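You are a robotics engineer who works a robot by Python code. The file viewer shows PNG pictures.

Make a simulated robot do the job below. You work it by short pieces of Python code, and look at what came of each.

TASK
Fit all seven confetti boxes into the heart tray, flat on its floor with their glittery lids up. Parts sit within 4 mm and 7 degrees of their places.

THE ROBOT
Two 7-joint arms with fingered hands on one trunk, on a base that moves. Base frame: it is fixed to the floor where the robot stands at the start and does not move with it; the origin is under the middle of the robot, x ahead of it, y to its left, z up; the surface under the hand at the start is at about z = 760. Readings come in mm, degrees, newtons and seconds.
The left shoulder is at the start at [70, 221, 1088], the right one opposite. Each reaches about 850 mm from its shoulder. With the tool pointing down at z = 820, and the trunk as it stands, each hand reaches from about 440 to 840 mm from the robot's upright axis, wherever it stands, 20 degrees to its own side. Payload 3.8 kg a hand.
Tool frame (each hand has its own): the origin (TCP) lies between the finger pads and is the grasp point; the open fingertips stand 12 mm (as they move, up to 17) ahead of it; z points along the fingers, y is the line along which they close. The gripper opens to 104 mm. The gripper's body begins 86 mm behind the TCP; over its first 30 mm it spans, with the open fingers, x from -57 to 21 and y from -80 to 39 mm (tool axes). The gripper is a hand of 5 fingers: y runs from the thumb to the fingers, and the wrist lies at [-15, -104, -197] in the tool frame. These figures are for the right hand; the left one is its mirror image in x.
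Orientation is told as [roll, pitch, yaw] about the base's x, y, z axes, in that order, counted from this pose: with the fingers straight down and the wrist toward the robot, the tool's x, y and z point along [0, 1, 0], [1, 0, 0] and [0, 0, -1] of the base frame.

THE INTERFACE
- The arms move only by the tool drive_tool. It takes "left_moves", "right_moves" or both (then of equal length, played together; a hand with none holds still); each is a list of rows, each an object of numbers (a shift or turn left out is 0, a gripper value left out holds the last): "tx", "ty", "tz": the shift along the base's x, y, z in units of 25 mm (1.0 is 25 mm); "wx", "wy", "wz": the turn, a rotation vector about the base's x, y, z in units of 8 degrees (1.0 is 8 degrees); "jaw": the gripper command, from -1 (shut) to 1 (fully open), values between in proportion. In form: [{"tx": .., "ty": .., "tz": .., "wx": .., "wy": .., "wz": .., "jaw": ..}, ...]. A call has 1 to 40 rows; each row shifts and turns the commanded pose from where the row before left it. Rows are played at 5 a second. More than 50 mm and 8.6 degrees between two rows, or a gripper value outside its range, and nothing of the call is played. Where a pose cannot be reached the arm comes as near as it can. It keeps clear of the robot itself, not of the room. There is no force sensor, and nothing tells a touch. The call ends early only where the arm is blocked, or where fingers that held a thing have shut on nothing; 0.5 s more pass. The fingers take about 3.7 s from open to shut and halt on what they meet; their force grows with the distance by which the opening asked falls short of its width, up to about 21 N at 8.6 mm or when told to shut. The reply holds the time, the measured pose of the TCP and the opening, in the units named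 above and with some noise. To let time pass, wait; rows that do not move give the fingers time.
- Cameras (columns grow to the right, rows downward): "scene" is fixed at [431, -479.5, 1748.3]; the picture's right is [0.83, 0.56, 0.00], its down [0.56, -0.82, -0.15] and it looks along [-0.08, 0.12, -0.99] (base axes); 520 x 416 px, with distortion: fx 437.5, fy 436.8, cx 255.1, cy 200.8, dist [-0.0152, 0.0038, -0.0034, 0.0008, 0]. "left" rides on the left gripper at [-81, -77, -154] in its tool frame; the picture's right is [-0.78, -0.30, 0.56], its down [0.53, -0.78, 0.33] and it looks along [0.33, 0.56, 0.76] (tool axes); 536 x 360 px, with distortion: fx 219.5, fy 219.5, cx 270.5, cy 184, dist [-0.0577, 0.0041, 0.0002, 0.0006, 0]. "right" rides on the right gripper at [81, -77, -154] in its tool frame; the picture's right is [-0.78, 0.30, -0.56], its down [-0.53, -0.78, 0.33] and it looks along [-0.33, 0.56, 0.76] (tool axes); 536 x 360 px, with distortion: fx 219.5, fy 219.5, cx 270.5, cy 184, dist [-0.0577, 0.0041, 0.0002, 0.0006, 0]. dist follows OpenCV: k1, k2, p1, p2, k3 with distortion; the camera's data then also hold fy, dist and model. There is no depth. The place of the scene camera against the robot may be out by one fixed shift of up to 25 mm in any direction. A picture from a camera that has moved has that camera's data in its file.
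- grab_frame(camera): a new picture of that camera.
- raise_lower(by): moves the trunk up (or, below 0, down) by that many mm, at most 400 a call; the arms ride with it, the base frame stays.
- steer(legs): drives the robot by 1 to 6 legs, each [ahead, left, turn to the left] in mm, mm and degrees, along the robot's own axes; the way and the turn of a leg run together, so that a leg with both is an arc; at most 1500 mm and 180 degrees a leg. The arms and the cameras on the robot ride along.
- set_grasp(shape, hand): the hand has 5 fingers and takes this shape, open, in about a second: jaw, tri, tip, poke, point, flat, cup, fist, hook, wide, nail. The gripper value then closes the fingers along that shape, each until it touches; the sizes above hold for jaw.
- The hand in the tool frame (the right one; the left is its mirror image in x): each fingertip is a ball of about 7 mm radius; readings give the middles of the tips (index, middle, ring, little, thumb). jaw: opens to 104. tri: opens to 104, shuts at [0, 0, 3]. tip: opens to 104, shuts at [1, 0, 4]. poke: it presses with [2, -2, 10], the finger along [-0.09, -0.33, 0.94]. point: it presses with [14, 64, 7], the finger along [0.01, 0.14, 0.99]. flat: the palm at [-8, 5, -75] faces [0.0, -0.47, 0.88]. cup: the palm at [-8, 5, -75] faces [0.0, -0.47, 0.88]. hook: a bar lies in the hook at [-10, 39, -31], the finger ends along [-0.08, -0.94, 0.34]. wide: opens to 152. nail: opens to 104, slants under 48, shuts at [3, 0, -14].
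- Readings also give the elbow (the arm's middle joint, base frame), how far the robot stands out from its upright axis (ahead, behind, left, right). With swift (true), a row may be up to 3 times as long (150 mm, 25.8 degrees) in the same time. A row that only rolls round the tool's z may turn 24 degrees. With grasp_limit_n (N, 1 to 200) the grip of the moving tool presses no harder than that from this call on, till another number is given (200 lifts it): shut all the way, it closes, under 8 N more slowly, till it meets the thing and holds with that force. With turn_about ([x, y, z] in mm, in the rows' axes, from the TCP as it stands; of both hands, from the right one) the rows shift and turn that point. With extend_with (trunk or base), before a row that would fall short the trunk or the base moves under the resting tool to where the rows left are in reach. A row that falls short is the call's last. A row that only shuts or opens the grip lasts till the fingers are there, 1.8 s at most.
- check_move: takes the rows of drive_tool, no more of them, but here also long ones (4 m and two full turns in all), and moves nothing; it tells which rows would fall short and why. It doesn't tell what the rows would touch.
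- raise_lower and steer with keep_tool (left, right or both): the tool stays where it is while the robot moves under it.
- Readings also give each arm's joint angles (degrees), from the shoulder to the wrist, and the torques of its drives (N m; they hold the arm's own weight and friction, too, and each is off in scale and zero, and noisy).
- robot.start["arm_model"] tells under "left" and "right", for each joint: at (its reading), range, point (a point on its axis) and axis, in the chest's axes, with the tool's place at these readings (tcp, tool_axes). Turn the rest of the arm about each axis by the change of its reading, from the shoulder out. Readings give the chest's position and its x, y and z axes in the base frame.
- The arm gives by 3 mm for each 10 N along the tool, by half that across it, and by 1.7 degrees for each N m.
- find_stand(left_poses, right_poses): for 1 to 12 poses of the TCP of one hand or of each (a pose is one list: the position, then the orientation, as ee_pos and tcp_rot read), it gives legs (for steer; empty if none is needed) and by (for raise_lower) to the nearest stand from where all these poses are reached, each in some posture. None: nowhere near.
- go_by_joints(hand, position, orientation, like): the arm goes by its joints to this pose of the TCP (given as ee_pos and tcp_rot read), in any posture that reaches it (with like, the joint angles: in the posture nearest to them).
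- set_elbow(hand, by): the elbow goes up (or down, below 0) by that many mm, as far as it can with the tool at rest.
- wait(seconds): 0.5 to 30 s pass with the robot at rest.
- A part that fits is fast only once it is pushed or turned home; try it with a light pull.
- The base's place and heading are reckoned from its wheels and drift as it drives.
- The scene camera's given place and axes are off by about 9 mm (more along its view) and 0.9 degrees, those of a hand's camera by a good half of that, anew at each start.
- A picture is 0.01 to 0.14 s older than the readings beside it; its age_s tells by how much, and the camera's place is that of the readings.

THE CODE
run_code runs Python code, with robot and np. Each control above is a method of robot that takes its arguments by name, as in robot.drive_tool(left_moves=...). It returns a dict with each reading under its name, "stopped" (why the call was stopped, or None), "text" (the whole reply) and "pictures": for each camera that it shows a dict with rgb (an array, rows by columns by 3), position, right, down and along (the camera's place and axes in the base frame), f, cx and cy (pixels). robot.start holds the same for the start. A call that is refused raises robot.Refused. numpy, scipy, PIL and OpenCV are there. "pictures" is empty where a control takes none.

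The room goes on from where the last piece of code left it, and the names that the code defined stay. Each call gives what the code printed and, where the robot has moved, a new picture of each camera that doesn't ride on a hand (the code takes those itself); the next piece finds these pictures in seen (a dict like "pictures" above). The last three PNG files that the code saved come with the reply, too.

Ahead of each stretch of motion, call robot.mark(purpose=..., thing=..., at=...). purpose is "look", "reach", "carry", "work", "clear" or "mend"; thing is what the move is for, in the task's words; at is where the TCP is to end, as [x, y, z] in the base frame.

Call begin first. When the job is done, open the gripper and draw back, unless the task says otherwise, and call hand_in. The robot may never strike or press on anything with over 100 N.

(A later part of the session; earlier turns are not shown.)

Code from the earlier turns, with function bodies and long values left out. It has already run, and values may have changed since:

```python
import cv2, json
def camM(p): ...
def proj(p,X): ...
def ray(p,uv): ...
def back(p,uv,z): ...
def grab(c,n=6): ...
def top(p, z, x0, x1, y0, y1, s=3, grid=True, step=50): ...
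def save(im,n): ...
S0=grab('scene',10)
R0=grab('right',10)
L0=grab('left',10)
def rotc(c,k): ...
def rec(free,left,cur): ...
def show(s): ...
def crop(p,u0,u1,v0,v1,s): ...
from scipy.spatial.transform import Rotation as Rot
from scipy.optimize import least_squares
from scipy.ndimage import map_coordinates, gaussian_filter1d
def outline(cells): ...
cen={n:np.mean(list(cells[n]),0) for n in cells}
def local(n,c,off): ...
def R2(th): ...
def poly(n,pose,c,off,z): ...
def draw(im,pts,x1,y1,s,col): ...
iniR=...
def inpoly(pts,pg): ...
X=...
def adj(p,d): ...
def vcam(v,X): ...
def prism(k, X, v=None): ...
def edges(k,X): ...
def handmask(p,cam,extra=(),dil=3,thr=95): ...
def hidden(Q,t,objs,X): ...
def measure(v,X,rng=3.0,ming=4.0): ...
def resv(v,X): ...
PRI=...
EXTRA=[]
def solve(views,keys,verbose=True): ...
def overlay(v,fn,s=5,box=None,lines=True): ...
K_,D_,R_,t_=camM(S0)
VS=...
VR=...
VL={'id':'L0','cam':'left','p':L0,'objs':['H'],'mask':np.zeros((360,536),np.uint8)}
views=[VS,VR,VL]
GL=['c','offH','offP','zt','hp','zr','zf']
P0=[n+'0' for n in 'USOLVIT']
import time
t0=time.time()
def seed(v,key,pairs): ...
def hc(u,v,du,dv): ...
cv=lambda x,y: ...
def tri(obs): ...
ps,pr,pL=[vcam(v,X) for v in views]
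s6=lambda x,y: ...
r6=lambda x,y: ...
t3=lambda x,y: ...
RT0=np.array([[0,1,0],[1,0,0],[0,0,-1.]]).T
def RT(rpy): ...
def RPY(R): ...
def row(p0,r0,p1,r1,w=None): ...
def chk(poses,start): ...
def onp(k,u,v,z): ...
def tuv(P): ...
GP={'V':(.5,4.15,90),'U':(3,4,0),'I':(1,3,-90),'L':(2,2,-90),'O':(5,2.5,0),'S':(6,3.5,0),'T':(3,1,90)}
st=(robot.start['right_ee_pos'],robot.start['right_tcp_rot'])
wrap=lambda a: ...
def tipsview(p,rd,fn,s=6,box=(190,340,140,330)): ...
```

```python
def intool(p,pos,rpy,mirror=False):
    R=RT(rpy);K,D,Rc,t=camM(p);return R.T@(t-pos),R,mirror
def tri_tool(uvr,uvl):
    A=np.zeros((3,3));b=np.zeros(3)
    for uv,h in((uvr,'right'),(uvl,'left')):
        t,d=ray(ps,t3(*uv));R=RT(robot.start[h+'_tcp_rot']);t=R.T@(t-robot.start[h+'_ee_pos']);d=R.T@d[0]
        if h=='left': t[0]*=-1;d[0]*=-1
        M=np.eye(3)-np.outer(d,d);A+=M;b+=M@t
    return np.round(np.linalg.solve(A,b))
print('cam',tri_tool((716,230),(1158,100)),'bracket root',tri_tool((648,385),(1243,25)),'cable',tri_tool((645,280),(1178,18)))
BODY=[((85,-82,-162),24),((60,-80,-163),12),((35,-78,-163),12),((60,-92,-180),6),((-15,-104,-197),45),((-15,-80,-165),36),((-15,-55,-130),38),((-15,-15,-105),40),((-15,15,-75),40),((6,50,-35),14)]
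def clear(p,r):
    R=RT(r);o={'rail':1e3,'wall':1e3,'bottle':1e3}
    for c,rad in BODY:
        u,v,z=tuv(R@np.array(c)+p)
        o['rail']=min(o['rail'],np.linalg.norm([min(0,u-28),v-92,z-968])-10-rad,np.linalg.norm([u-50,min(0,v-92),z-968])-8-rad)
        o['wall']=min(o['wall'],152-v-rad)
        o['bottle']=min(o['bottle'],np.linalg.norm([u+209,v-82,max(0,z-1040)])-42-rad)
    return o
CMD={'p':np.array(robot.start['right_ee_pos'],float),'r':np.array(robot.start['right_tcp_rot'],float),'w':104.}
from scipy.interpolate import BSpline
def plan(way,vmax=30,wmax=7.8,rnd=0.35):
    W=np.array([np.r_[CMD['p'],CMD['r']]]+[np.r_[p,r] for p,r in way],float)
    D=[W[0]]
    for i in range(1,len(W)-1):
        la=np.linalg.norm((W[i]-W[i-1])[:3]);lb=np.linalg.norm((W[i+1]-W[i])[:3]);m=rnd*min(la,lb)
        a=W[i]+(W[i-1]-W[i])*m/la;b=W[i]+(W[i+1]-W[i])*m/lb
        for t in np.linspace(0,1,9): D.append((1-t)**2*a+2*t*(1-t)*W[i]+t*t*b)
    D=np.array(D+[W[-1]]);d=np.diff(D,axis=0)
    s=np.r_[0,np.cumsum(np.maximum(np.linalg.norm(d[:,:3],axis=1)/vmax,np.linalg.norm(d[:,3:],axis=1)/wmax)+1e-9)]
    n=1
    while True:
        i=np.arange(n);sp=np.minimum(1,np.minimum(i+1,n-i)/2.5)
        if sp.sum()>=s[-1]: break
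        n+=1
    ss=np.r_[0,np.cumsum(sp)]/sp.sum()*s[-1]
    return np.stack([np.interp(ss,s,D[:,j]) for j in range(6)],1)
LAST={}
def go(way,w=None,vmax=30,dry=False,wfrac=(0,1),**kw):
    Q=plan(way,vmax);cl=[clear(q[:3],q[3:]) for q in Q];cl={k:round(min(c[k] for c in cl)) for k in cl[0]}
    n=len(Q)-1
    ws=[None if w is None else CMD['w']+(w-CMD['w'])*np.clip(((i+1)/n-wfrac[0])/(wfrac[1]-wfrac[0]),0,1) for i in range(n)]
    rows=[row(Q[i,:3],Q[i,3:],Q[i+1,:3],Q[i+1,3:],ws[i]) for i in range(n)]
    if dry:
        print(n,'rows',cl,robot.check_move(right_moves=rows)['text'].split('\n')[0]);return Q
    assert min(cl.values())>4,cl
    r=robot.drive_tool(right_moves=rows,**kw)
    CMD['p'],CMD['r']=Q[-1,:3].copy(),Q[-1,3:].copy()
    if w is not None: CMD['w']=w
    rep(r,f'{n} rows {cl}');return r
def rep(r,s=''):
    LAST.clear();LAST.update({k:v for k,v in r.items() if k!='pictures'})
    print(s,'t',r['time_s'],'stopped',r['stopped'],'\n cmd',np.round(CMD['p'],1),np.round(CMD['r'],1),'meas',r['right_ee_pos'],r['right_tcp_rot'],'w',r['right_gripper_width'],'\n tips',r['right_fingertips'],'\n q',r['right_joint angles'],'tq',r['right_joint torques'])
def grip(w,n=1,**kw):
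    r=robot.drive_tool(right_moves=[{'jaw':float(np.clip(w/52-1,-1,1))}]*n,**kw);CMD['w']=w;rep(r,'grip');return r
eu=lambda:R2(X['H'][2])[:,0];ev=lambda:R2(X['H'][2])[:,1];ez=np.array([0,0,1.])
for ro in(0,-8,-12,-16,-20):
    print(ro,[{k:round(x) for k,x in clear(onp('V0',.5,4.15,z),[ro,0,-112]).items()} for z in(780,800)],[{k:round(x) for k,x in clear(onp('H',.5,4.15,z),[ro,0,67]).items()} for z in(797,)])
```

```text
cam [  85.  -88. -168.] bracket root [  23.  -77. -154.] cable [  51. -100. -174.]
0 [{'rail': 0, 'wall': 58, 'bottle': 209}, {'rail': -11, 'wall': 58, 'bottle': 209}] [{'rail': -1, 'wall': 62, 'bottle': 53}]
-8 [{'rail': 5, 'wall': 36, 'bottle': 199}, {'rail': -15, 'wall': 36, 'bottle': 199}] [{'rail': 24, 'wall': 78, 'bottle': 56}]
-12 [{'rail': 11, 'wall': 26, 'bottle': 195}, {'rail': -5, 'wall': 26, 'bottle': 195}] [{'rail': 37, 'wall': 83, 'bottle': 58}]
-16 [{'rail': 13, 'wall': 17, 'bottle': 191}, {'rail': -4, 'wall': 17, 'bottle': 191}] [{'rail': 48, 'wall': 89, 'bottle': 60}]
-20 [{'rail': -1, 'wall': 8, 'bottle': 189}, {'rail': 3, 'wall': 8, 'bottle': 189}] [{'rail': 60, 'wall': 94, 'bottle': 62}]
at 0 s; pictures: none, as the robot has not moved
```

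```python
BODY[0]=((85,-86,-165),22)
gV=onp('V0',.5,4.15,780)
robot.mark(purpose='reach',thing='red V confetti box',at=[float(x) for x in gV])
r=robot.set_grasp(shape='tip',hand='right');rep(r)
r=go([([415,-480,880],[-4,0,-30])],w=80)
def look(id,objs,n=6,occ=(),extra=()):
    p=grab('right',n);v={'id':id,'cam':'right','p':p,'objs':list(objs),'occ':list(occ),'mask':handmask(p,'right',extra),'rd':dict(LAST),'cmd':(CMD['p'].copy(),CMD['r'].copy())}
    X['v_'+id]=np.zeros(6);return v
v1=look('R1',['H']+P0)
overlay(v1,'a.png',3,[0,536,0,360])
a=np.array([np.r_[q['position'],q['along']] for q in [robot.grab_frame(camera='right')['pictures']['right'] for i in range(6)]]);print(a)
```

```text
t 0.9 stopped None 
 cmd [ 384.4 -407.6 1084.2] [0.1 0.  0.1] meas [384.3, -407.6, 1084.2] [0.1, 0.0, 0.1] w 103.2 
 tips [[1.7, 58.3, 2.8], [-8.8, -3.0, -43.3], [-25.1, -7.5, -49.8], [-36.4, -10.2, -55.3], [-0.3, -60.4, 1.7]] 
 q [64.0, 125.5, -28.6, 122.9, 115.5, -64.4, 13.4] tq [2.07, 6.52, 6.65, -4.01, -0.13, 0.63, -0.01]
9 rows {'rail': 119, 'wall': 179, 'bottle': 255} t 3.4 stopped None 
 cmd [ 415. -480.  880.] [ -4.   0. -30.] meas [414.8, -480.7, 881.3] [-4.2, -0.2, -29.9] w 88.8 
 tips [[-0.2, 45.4, 7.1], [-8.5, -4.0, -47.1], [-25.4, -7.0, -56.2], [-36.4, -8.3, -61.4], [-0.3, -46.8, 3.1]] 
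 q [42.5, 119.5, -46.0, 127.9, 64.1, -48.0, 67.4] tq [4.82, 10.23, 6.92, -2.02, -0.51, 0.14, -0.02]
[[ 3.9310e+02 -3.6330e+02  1.0274e+03  2.8930e-01 -6.1490e-01 -7.3360e-01]
 [ 3.9310e+02 -3.6330e+02  1.0274e+03  2.8930e-01 -6.1490e-01 -7.3360e-01]
 [ 3.9310e+02 -3.6330e+02  1.0274e+03  2.8930e-01 -6.1490e-01 -7.3360e-01]
 [ 3.9310e+02 -3.6330e+02  1.0274e+03  2.8930e-01 -6.1490e-01 -7.3360e-01]
 [ 3.9310e+02 -3.6330e+02  1.0274e+03  2.8930e-01 -6.1490e-01 -7.3360e-01]
 [ 3.9310e+02 -3.6330e+02  1.0274e+03  2.8930e-01 -6.1490e-01 -7.3360e-01]]
at 4 s; pictures: scene, a.png
```

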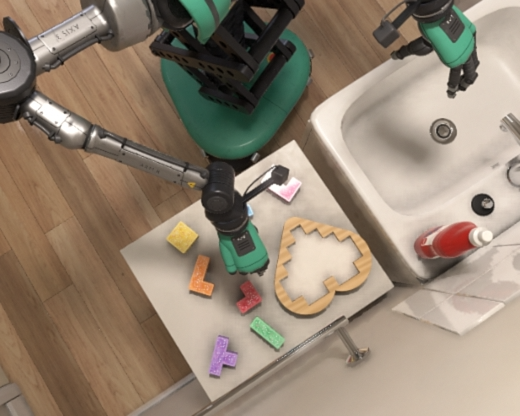

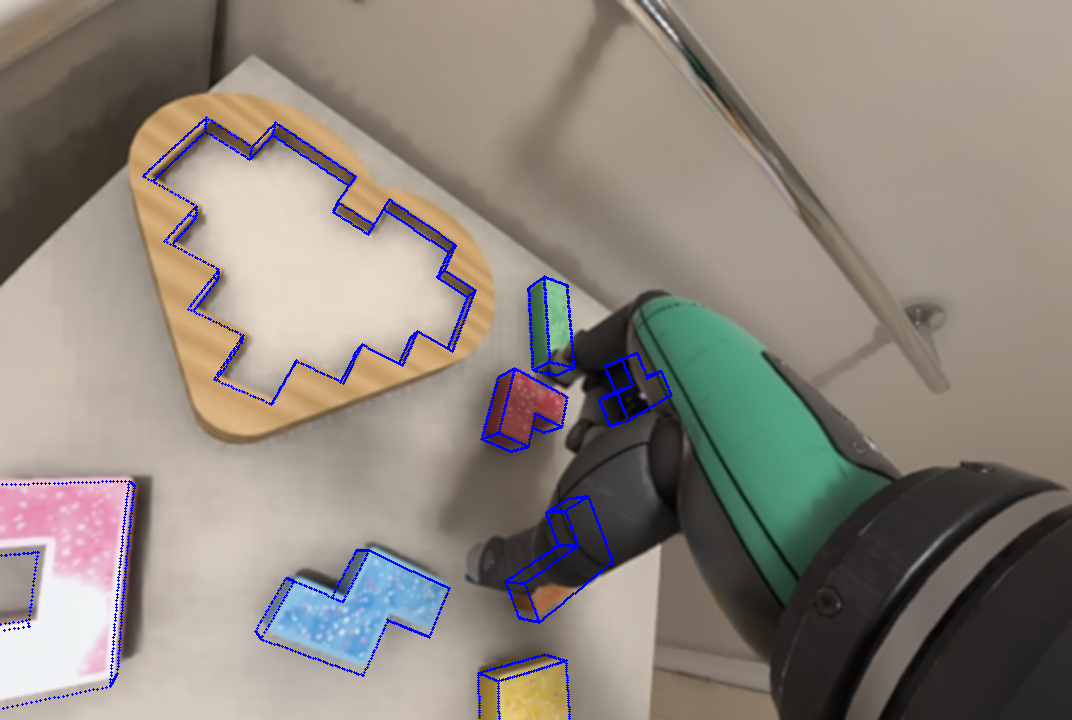

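```python
S1=grab('scene',8)
VS1={'id':'S1','cam':'scene','p':S1,'objs':['H','I0','V0','T0','L0','O0'],'mask':handmask(S1,'scene',[],2)}
views=[VS,VR,VL,v1,VS1]
def allkeys(views):
    ks=[]
    for v in views:
        for k in list(v['M'])+(['v_'+v['id']] if 'v_'+v['id'] in X else []):
            if k not in ks: ks.append(k)
    return GL+['scene','right','left']+ks
for it,rg in enumerate([3,2,1.5]):
    for v in views: measure(v,X,rg if v is v1 else 1.5)
    solve(views,allkeys(views),it==2)
overlay(v1,'a.png',4,[0,340,20,360])
ps=vcam(VS1,X);p1=vcam(v1,X)
# rail: plane from each camera
def plane(p,a,b):
    t,d=ray(p,[a,b]);n=np.cross(d[0],d[1]);n/=np.linalg.norm(n);return n,n@t
n1,d1=plane(ps,s6(1170,778),s6(600,1160));
h2=lambda x,y:np.array([(x+.5)/2-.5,(y+.5)/2-.5])
for q in[(640,0),(720,105),(800,200),(940,385)]:
    t,d=ray(p1,h2(*q));W=t+d[0]*(d1-n1@t)/(n1@d[0]);print(np.round(W),np.round(tuv(W)))
save(crop(v1['p'],290,500,0,210,5),'b.png')
```

```text
c [25.71] +- [0.09]
offH [0.39] +- [0.11]
offP [-0.27] +- [0.06]
zt [759.89] +- [2.36]
hp [22.97] +- [0.39]
zr [789.3] +- [2.41]
zf [778.28] +- [2.44]
scene [-1.8  16.45 17.81 -0.17 -0.15 -0.3 ] +- [8.2  8.78 3.56 0.53 0.49 0.27]
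right [ 3.    0.51 -3.09  0.55  0.12  0.22] +- [1.74 1.59 1.86 0.16 0.12 0.21]
left [ 4.39 -2.    1.66 -0.29  0.08 -0.08] +- [2.29 2.13 2.55 0.28 0.28 0.26]
H [ 543.63 -416.44  -23.09] +- [1.58 1.67 0.26]
I0 [ 537.81 -597.04  -94.14] +- [1.79 1.66 0.51]
V0 [ 463.8  -559.05  158.65] +- [1.52 1.47 0.56]
T0 [ 486.95 -692.2  -159.23] +- [1.86 1.72 0.54]
L0 [ 355.58 -582.39   18.23] +- [1.41 1.37 0.5 ]
O0 [ 272.29 -535.83   -3.87] +- [1.27 1.35 0.48]
S0 [ 352.25 -439.79   59.27] +- [1.27 1.31 0.29]
U0 [ 381.6  -316.03   90.62] +- [1.42 1.41 0.31]
v_R1 [-0.06  0.16  0.01 -0.09 -0.01  0.07] +- [0.29 0.29 0.3  0.07 0.06 0.06]
S0 {'H': (37, 0.23), 'I0': (14, 0.16), 'V0': (22, 0.14), 'T0': (25, 0.11), 'L0': (21, 0.13), 'O0': (21, 0.15), 'S0': (5, 0.2)}
R0 {'H': (30, 0.38), 'I0': (23, 0.36), 'V0': (17, 0.19), 'L0': (13, 0.21), 'O0': (39, 0.3), 'S0': (18, 0.37), 'U0': (39, 0.47)}
L0 {'H': (74, 0.1)}
R1 {'H': (206, 0.09), 'U0': (111, 0.16), 'S0': (103, 0.09), 'O0': (46, 0.2), 'L0': (11, 0.11), 'V0': (49, 0.36), 'I0': (40, 0.15)}
S1 {'H': (40, 0.21), 'I0': (14, 0.16), 'V0': (22, 0.13), 'T0': (25, 0.11), 'L0': (21, 0.14), 'O0': (21, 0.14)}
[ 606. -503.  969.] [ 55.  91. 969.]
[ 581. -565.  966.] [122.  93. 966.]
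[ 549. -640.  968.] [204.  93. 968.]
[ 448. -883.  971.] [467.  95. 971.]
at 4 s; pictures: a.png, b.png
```

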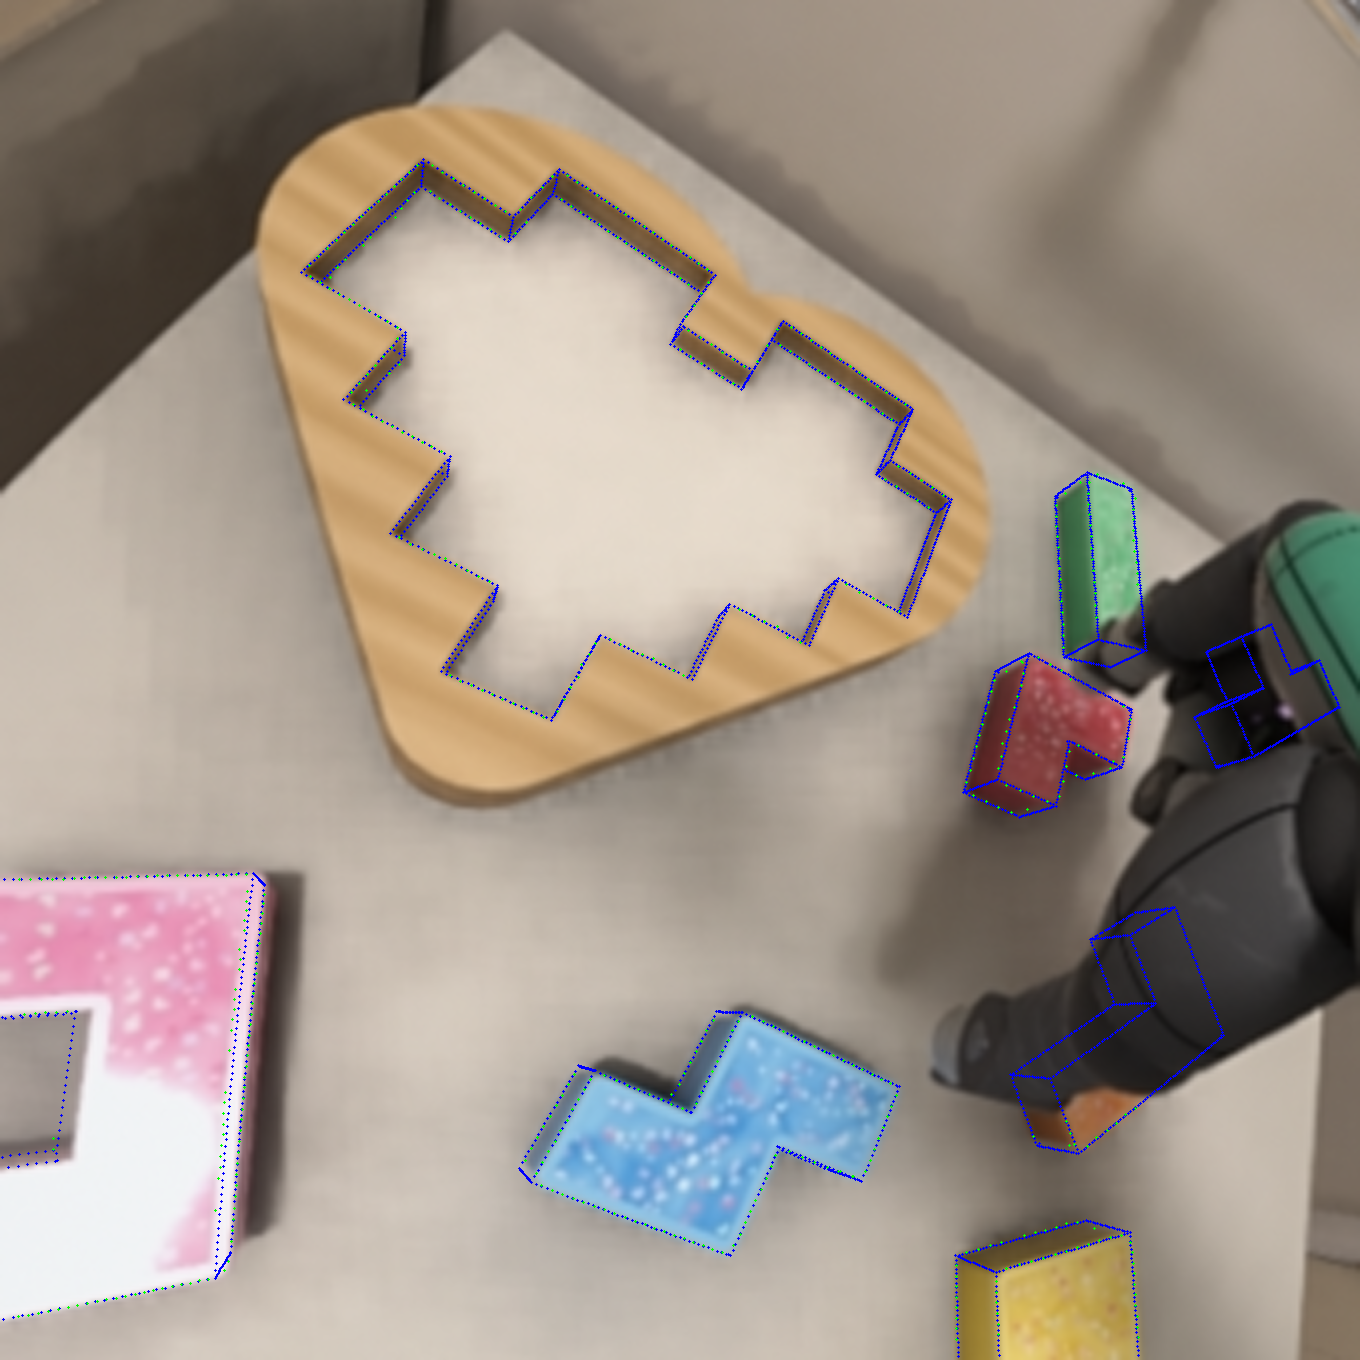

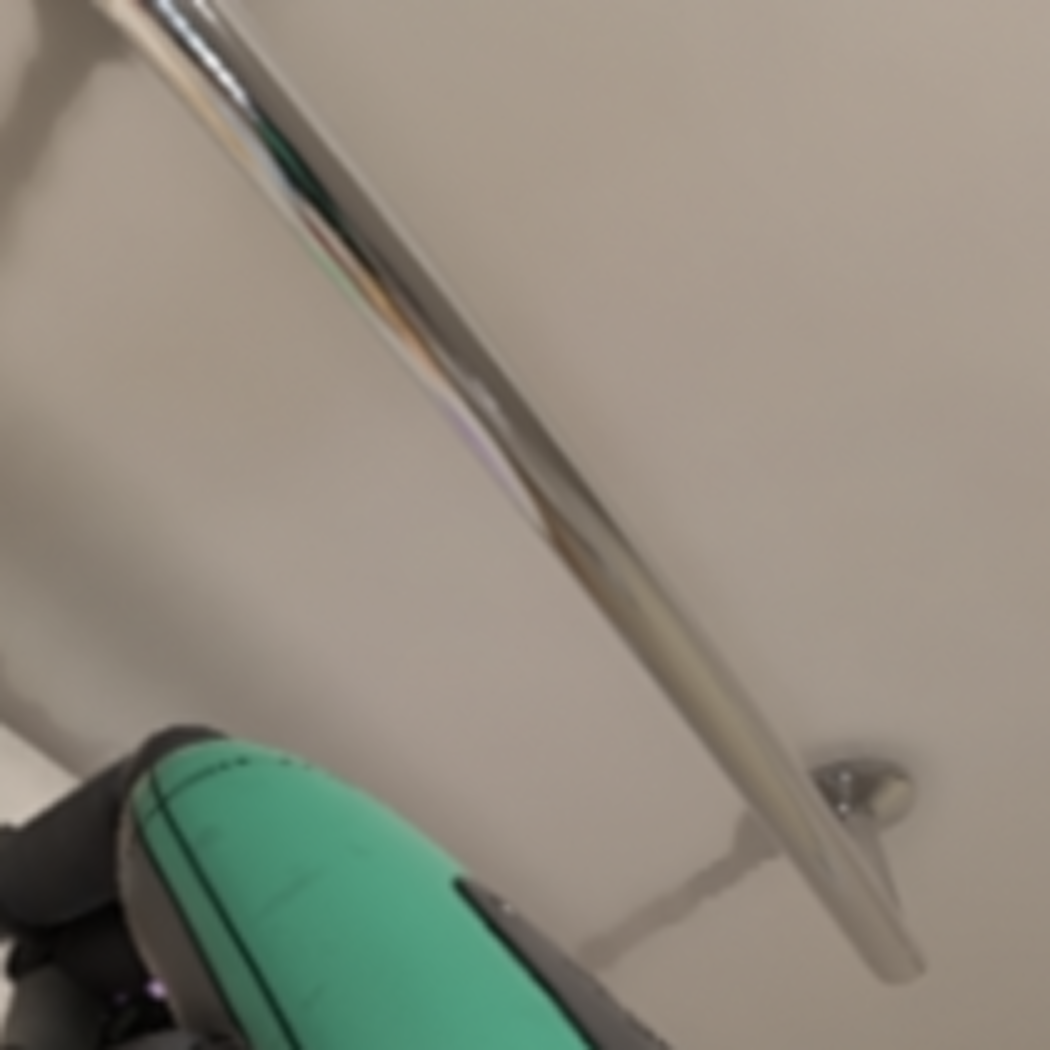

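```python
v1['objs'].remove('U0');X['v_R0']=np.zeros(6)
for it,rg in enumerate([2,2,1.5,2,1.5]):
    if it==3: v1['objs'].append('U0')
    for v in views: measure(v,X,rg)
    solve(views,allkeys(views),it==4)
overlay(v1,'a.png',4,[0,340,20,360])
tipsview(v1['p'],v1['rd'],'b.png')
```

```text
c [26.11] +- [0.09]
offH [0.38] +- [0.11]
offP [-0.31] +- [0.05]
zt [756.71] +- [2.4]
hp [23.04] +- [0.39]
zr [786.36] +- [2.43]
zf [775.16] +- [2.46]
scene [-2.49 15.99  7.17 -0.13 -0.14 -0.15] +- [8.23 8.8  3.64 0.52 0.48 0.27]
right [ 2.32  1.01 -4.71  0.38  0.2   0.39] +- [1.82 1.72 1.94 0.17 0.12 0.21]
left [ 0.82 -0.18  0.86 -0.17 -0.03 -0.03] +- [2.34 2.16 2.59 0.28 0.28 0.26]
H [ 544.97 -416.33  -23.24] +- [1.82 1.79 0.26]
I0 [ 538.21 -599.64  -94.32] +- [2.05 1.8  0.51]
V0 [ 463.43 -560.88  158.4 ] +- [1.77 1.64 0.56]
T0 [ 486.58 -696.   -159.38] +- [2.11 1.89 0.54]
L0 [ 353.6  -584.26   18.1 ] +- [1.65 1.58 0.5 ]
O0 [ 269.25 -536.84   -4.01] +- [1.49 1.58 0.47]
S0 [ 350.63 -439.49   59.12] +- [1.48 1.51 0.3 ]
U0 [ 380.82 -316.18   90.29] +- [1.6  1.6  0.28]
v_R0 [ 0.03 -0.02  0.02  0.03  0.03 -0.01] +- [0.29 0.29 0.3  0.07 0.07 0.07]
v_R1 [-0.01  0.03 -0.05 -0.02 -0.02  0.02] +- [0.29 0.29 0.3  0.07 0.07 0.06]
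S0 {'H': (37, 0.26), 'I0': (14, 0.12), 'V0': (22, 0.17), 'T0': (25, 0.12), 'L0': (21, 0.13), 'O0': (21, 0.17), 'S0': (5, 0.2)}
R0 {'H': (29, 0.46), 'I0': (21, 0.21), 'V0': (17, 0.27), 'L0': (12, 0.13), 'O0': (39, 0.13), 'S0': (18, 0.08), 'U0': (39, 0.17)}
L0 {'H': (75, 0.1)}
R1 {'H': (207, 0.08), 'S0': (103, 0.09), 'O0': (46, 0.19), 'L0': (11, 0.14), 'V0': (49, 0.35), 'I0': (40, 0.12), 'U0': (135, 0.12)}
S1 {'H': (40, 0.22), 'I0': (14, 0.12), 'V0': (22, 0.14), 'T0': (25, 0.11), 'L0': (21, 0.14), 'O0': (21, 0.11)}
at 4 s; pictures: a.png, b.png
```

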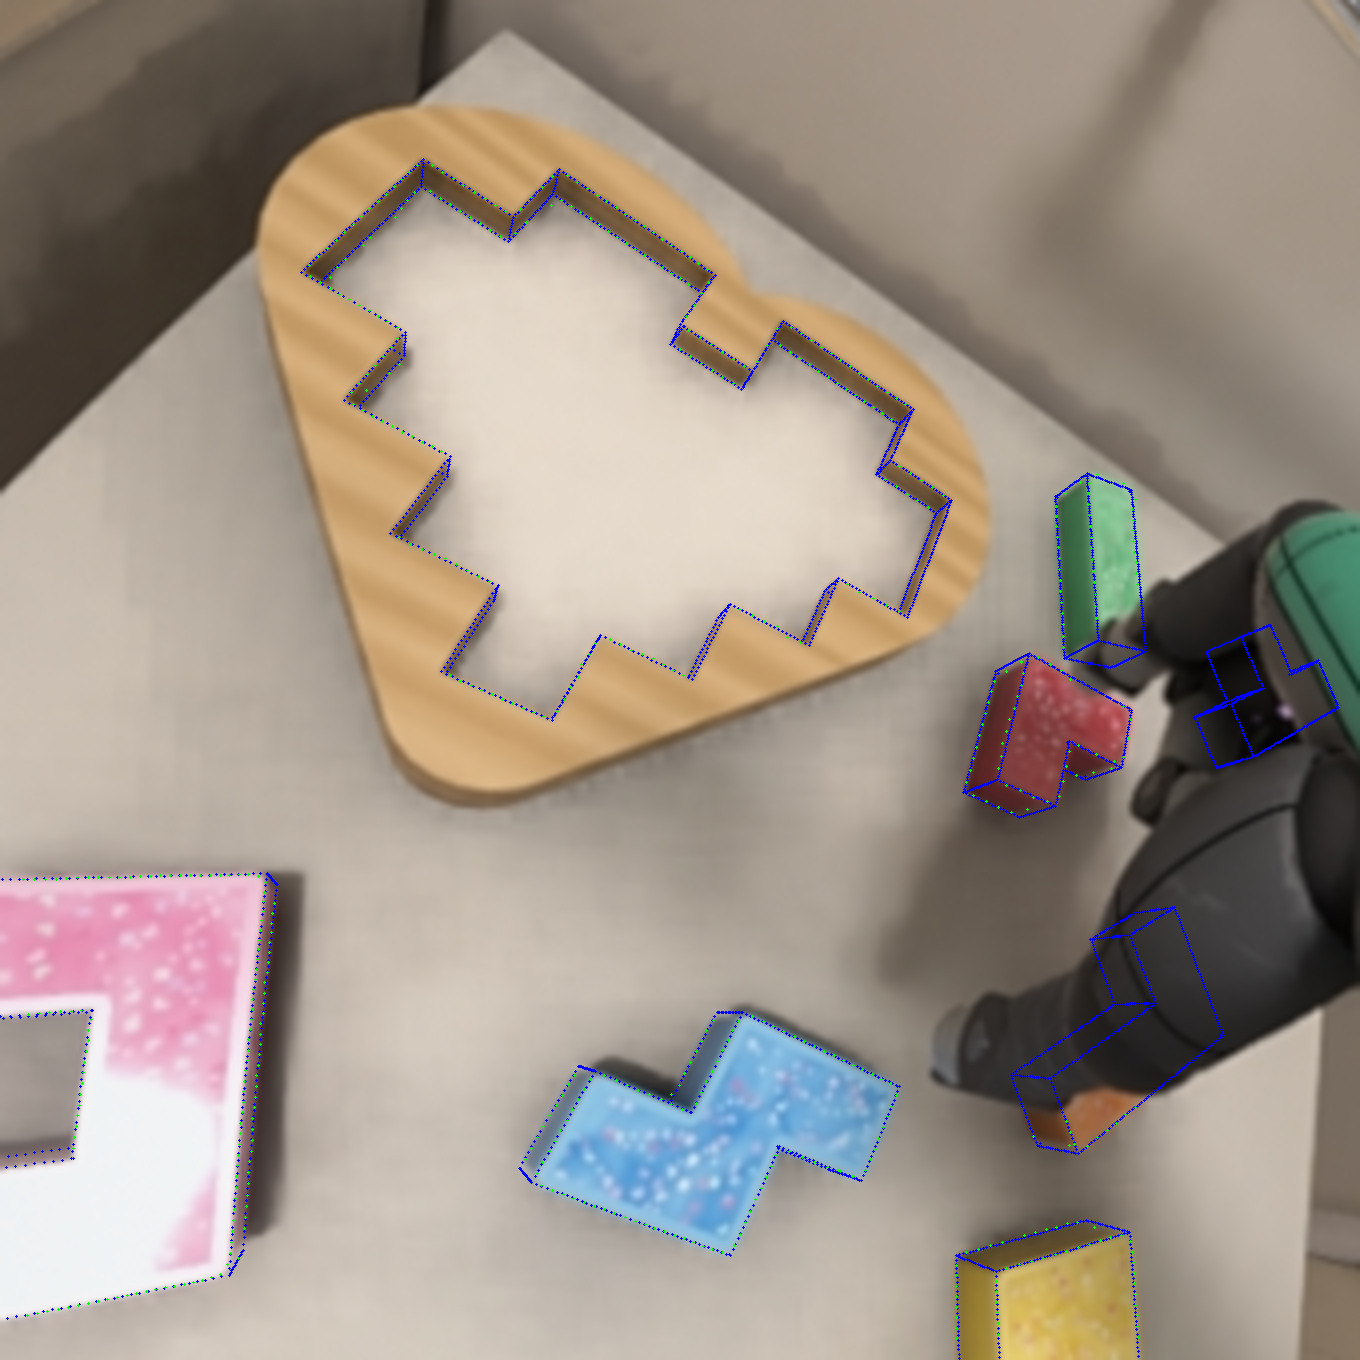

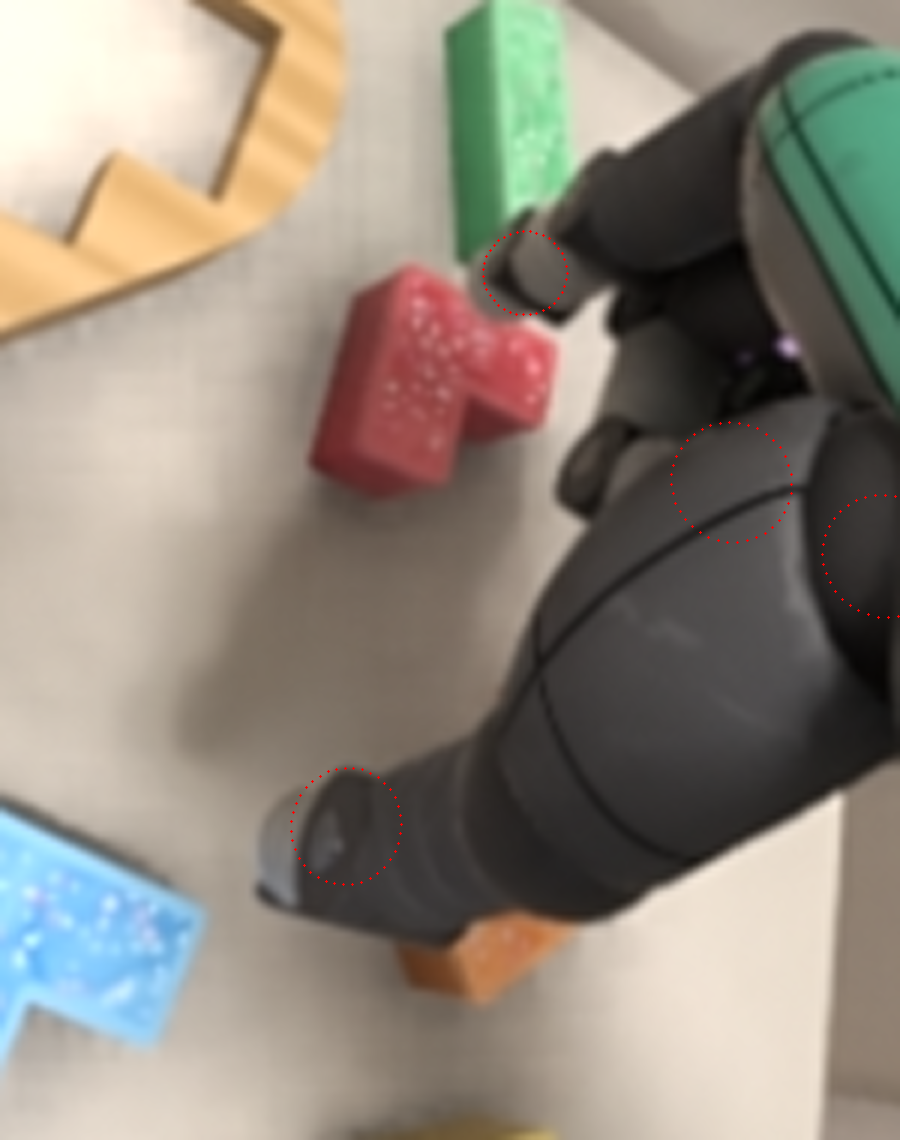

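```python
def pinchpose(C,head,lean,ti,tt):
    ti=np.array(ti,float);tt=np.array(tt,float);y=(ti-tt)/np.linalg.norm(ti-tt);z=np.array([0,0,1.]);z-=y*(z@y);z/=np.linalg.norm(z);A=np.c_[np.cross(y,z),y,z]
    R=RT([-lean,0,head])@A.T
    return np.array(C)-R@((ti+tt)/2),RPY(R)
ztop0=lambda:X['zt'][0]+X['hp'][0]
gp,gr=pinchpose(onp('V0',.5,4.15,ztop0()-6.5),X['V0'][2]+90-360,12,[0,33,7.5],[0,-33,3.8]);print(gp,gr)
pre=gp-ev()*28+ez*16
way=[(gp-ev()*75+ez*50-eu()*20,[-11,-3,-100]),(pre,gr)]
Q=go(way,dry=True);print(clear(gp,gr),clear(pre,gr))
```

```text
[ 467.48261261 -566.82771988  778.76710507] [ -12.01829453   -3.13848923 -110.9293264 ]
13 rows {'rail': 7, 'wall': 56, 'bottle': 181} every row is in reach
{'rail': np.float64(17.12514823043817), 'wall': np.float64(28.198576652811226), 'bottle': np.float64(185.0588117618941)} {'rail': np.float64(6.981310921985084), 'wall': np.float64(56.198576652811184), 'bottle': np.float64(193.7811859930016)}
at 4 s; pictures: scene
```

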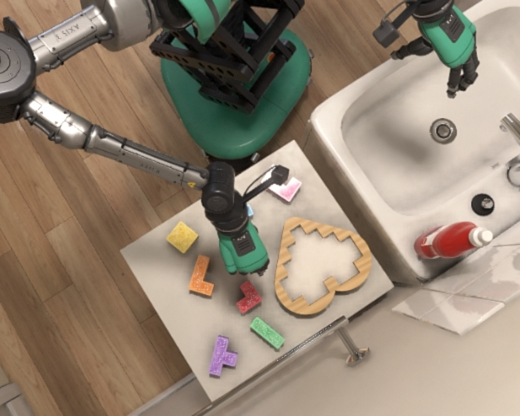

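```python
pre=gp-ev()*50+ez*18
way=[(gp-ev()*80+ez*50-eu()*20,[-11,-3,-100]),(pre,gr)]
go(way,w=74)
v2=look('R2',['H']+P0)
overlay(v2,'a.png',3,[0,536,0,360])
```

```text
13 rows {'rail': 20, 'wall': 78, 'bottle': 183} t 7.1 stopped None 
 cmd [ 421.5 -547.1  796.8] [ -12.    -3.1 -110.9] meas [419.2, -547.6, 796.3] [-12.2, -3.0, -111.2] w 72.5 
 tips [[-1.0, 44.1, 3.8], [-8.5, -4.0, -47.1], [-25.0, -6.4, -55.4], [-37.0, -8.4, -61.7], [0.2, -44.8, 3.8]] 
 q [56.3, 72.2, -50.5, 88.8, 48.1, -115.3, 114.4] tq [9.36, 9.3, 7.22, 1.17, -0.59, -0.48, 0.06]
at 7 s; pictures: scene, a.png
```

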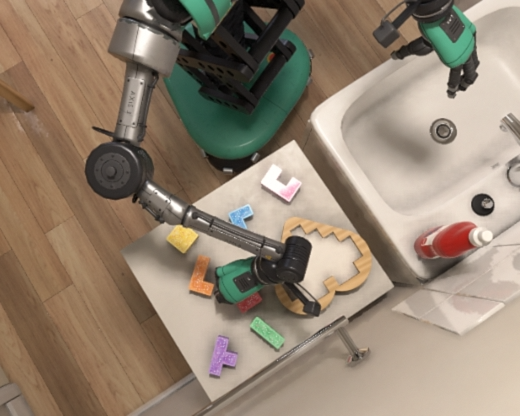

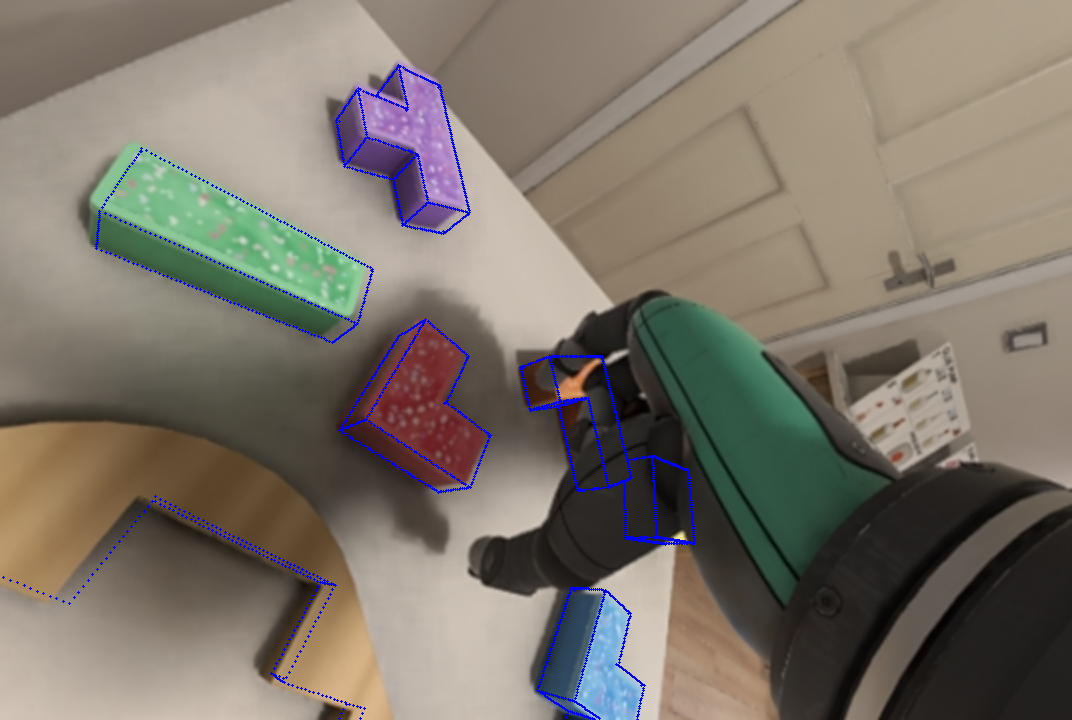

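```python
def prealign(v,rngs=(7,5,3)):
    k='v_'+v['id'];PRI[k]=(0,np.array([3,3,3,.5,.5,.5]))
    for rg in rngs: measure(v,X,rg);solve([v],[k],False)
    del PRI[k]
v2['mask']=handmask(v2['p'],'right',thr=62);v2['objs']=['H','I0','V0','T0','S0','L0']
def seedv(v,pairs):
    k='v_'+v['id'];PRI[k]=(0,np.array([3,3,3,.5,.5,.5]));seed(v,k,pairs);del PRI[k]
prealign(v2);print(X['v_R2'])
overlay(v2,'a.png',4,[0,340,20,360])
save(v2['p']['rgb']*(1-.6*v2['mask'][...,None])+v2['mask'][...,None]*np.array([80,0,80]),'b.png')
```

```text
[ 2.21966172  1.29302341  3.15046247  0.02416211 -0.27841139 -0.18060418]
at 7 s; pictures: a.png, b.png
```

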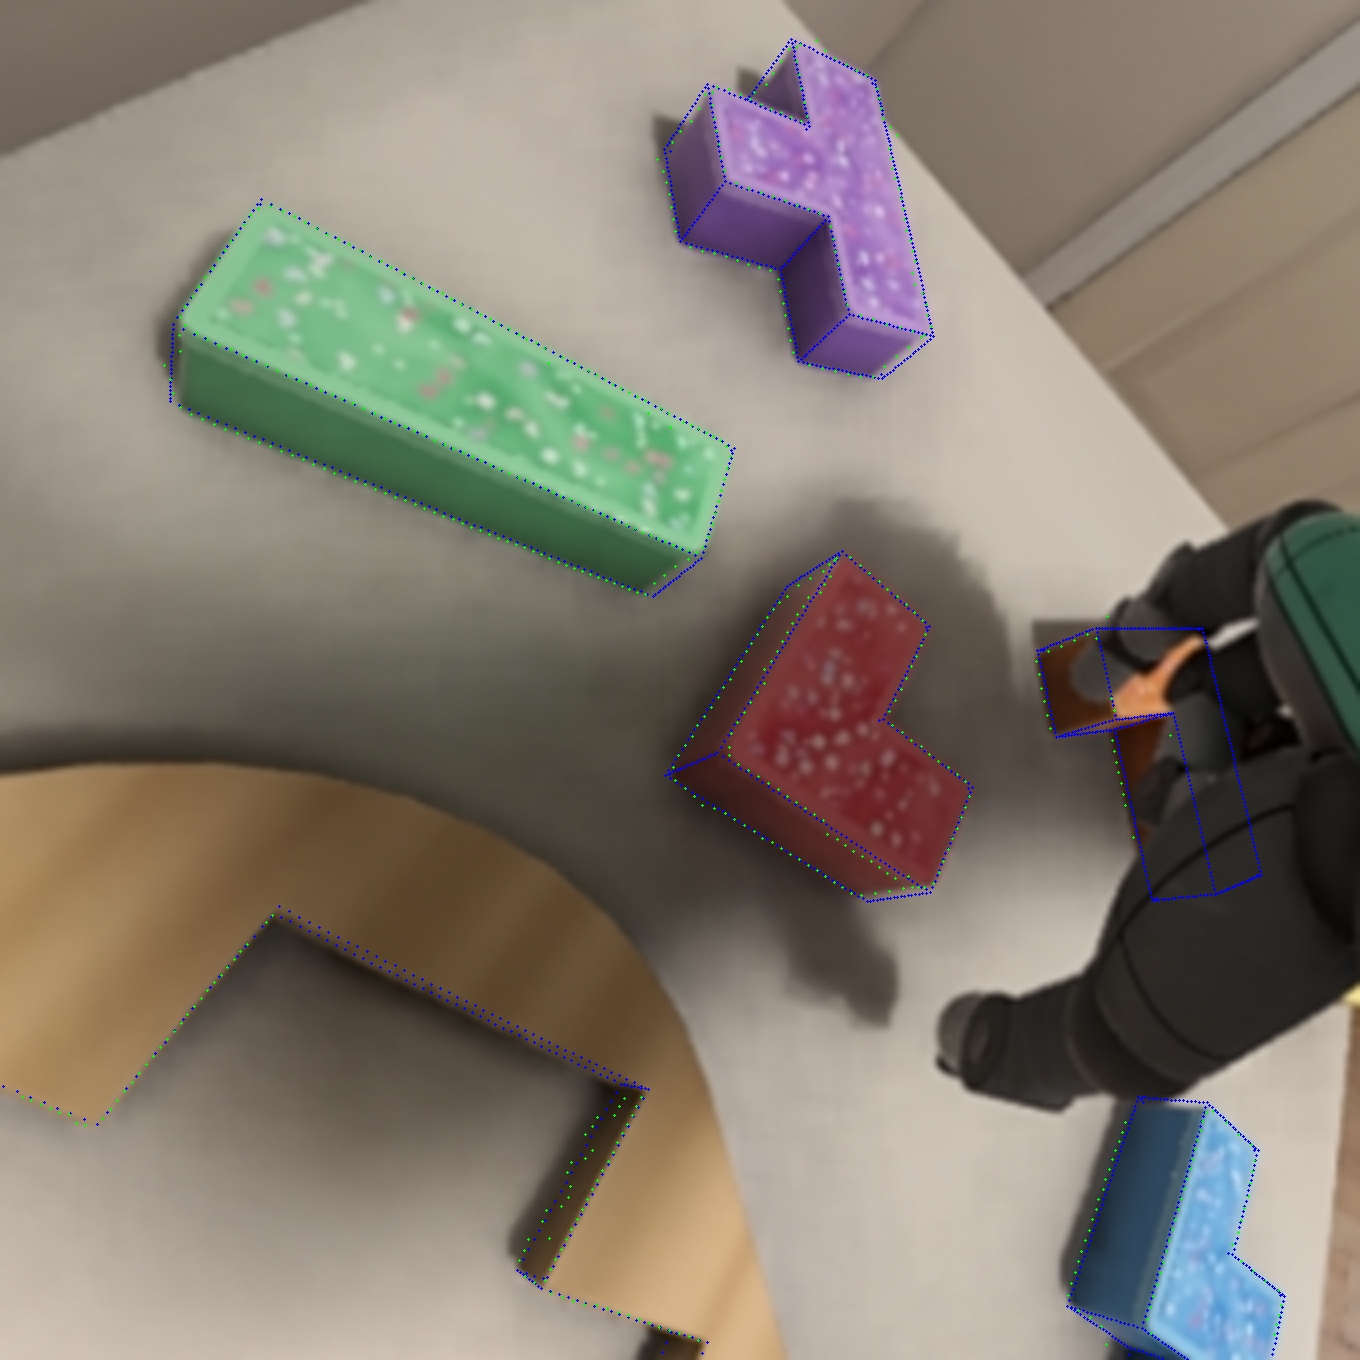

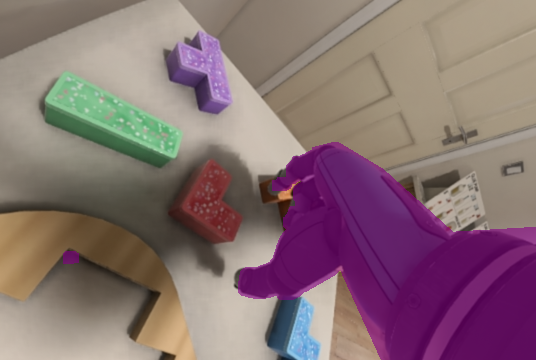

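```python
X['rb']=np.array([0.8]);PRI['rb']=(0.8,0.5);GL=['c','offH','offP','zt','hp','zr','zf','rb']
_measure0=measure
def measure(v,X,rng=3.0,ming=4.0):
    _measure0(v,X,rng,ming);t=vcam(v,X)['position']
    for k,m in list(v['M'].items()):
        off=np.zeros((len(m),3))
        if k[0]!='H':
            T,B=prism(k,X);n=len(T);A,Bb=edges(k,X);e=np.roll(T,-1,0)-T;up=(T-B)[0];up=up/np.linalg.norm(up);no=np.cross(e,up);no/=np.linalg.norm(no,axis=1,keepdims=True)
            for r,(i,f) in enumerate(m[:,:2]):
                i=int(i);j=i%n;n1=no[j];n2=[up,-up,no[j-1]][i//n];Q=A[i]+f*(Bb[i]-A[i]);d=t-Q
                if (d@n1)*(d@n2)<0:
                    mm=np.cross(Bb[i]-A[i],d);mm/=np.linalg.norm(mm);mm*=np.sign(mm@(n1+n2))
                else: mm=(n1+n2)/2**.5;m[r,6]*=0.6
                off[r]=mm-n1-n2
        v['M'][k]=np.c_[m,off]
def resv(v,X):
    p=vcam(v,X);out={}
    for k,m in v['M'].items():
        A,B=edges(k,X);i=m[:,0].astype(int);Q=A[i]+m[:,1:2]*(B[i]-A[i])+m[:,7:10]*X['rb'][0]
        out[k]=((proj(p,Q)-m[:,2:4])*m[:,4:6]).sum(1)*m[:,6]
    return out
def solve(views,keys,verbose=True):
    sz=[len(X[k]) for k in keys];ix=np.r_[0,np.cumsum(sz)]
    def un(x):
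        Y=dict(X)
        for k,a,b in zip(keys,ix,ix[1:]): Y[k]=x[a:b]
        return Y
    def rv(v,Y):
        r=np.concatenate(list(resv(v,Y).values())+[np.zeros(0)])/0.5
        return np.sign(r)*np.sqrt(np.log1p(r*r))
    def pri(Y):
        r=[np.zeros(0)]
        for k in keys:
            if k in PRI: r.append((Y[k]-PRI[k][0])/PRI[k][1])
            elif k.startswith('v_'): r.append(Y[k]/np.array([.3,.3,.3,.08,.08,.08]))
            else: r.append((Y[k]-X[k])/20)
        for f in EXTRA: r.append(f(Y))
        return np.concatenate(r)
    def f(x):
        Y=un(x);return np.concatenate([rv(v,Y) for v in views]+[pri(Y)])
    def jac(x):
        Y=un(x);r0=[rv(v,Y) for v in views]+[pri(Y)];o=np.r_[0,np.cumsum([len(a) for a in r0])];J=np.zeros((o[-1],len(x)))
        for k,a,b in zip(keys,ix,ix[1:]):
            for j in range(a,b):
                y=x.copy();y[j]+=1e-4;Y=un(y)
                for vi,v in enumerate(views):
                    if k in GL or k==v['cam'] or k=='v_'+v['id'] or k in v['M']: J[o[vi]:o[vi+1],j]=(rv(v,Y)-r0[vi])/1e-4
                J[o[-2]:,j]=(pri(Y)-r0[-1])/1e-4
        return J
    s=least_squares(f,np.concatenate([X[k] for k in keys]),jac,x_scale='jac',max_nfev=15)
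    X.update(un(s.x.copy()));sd=np.sqrt(np.diag(np.linalg.pinv(s.jac.T@s.jac)))
    if verbose:
        for k,a,b in zip(keys,ix,ix[1:]): print(k,np.round(X[k],2),*(['+-',np.round(sd[a:b],2)] if k[:2]!='v_' else []))
        for v in views[-3:]: print(v['id'],{k:(len(r),round(float(np.median(abs(r))*1.48),2)) for k,r in resv(v,X).items()})
np.set_printoptions(suppress=True,linewidth=160)
v2['objs'].remove('L0')
views=[VS,VR,VL,v1,VS1,v2]
def ba(rgs=(2,1.5)):
    for it,rg in enumerate(rgs):
        for v in views: measure(v,X,rg)
        solve(views,allkeys(views),it==len(rgs)-1)
ba((3,2,1.5))
overlay(v2,'a.png',4,[0,340,20,360]);tipsview(v2['p'],v2['rd'],'b.png')
```

```text
c [26.07] +- [0.07]
offH [0.54] +- [0.07]
offP [-0.36] +- [0.06]
zt [756.35] +- [2.27]
hp [24.43] +- [0.22]
zr [785.63] +- [2.27]
zf [774.38] +- [2.29]
rb [0.12] +- [0.23]
scene [ 3.32 14.51  8.15 -0.37 -0.47 -0.15] +- [7.8  6.61 3.32 0.4  0.46 0.25]
right [ 3.01 -0.5  -3.11  0.33  0.27  0.2 ] +- [1.55 1.07 1.54 0.15 0.1  0.17]
left [ 1.44 -1.37  1.29 -0.17 -0.03 -0.12] +- [2.03 1.97 2.51 0.27 0.27 0.25]
H [ 546.87 -417.97  -23.1 ] +- [0.73 0.86 0.23]
I0 [ 540.02 -601.37  -94.2 ] +- [0.74 0.83 0.26]
V0 [ 465.   -562.86  158.1 ] +- [0.55 0.59 0.37]
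T0 [ 488.5  -697.88 -159.67] +- [0.95 0.86 0.35]
L0 [ 355.42 -586.21   18.08] +- [0.56 0.56 0.5 ]
O0 [ 271.09 -538.91   -3.83] +- [0.48 0.65 0.53]
S0 [ 352.24 -441.23   59.18] +- [0.48 0.5  0.28]
U0 [ 382.2  -318.21   90.42] +- [0.86 0.64 0.27]
v_R0 [ 0.07  0.06  0.08 -0.    0.05 -0.02]
v_R1 [ 0.1  -0.16 -0.32  0.01 -0.    0.04]
v_R2 [-0.14  0.09  0.22  0.01 -0.04 -0.02]
R1 {'H': (205, 0.11), 'S0': (103, 0.14), 'O0': (45, 0.12), 'L0': (11, 0.19), 'V0': (48, 0.25), 'I0': (40, 0.38), 'U0': (147, 0.08)}
S1 {'H': (34, 0.13), 'I0': (14, 0.12), 'V0': (22, 0.2), 'T0': (25, 0.07), 'L0': (21, 0.14), 'O0': (21, 0.09)}
R2 {'H': (79, 0.13), 'I0': (181, 0.08), 'V0': (123, 0.08), 'T0': (112, 0.16), 'S0': (65, 0.23)}
at 7 s; pictures: a.png, b.png
```

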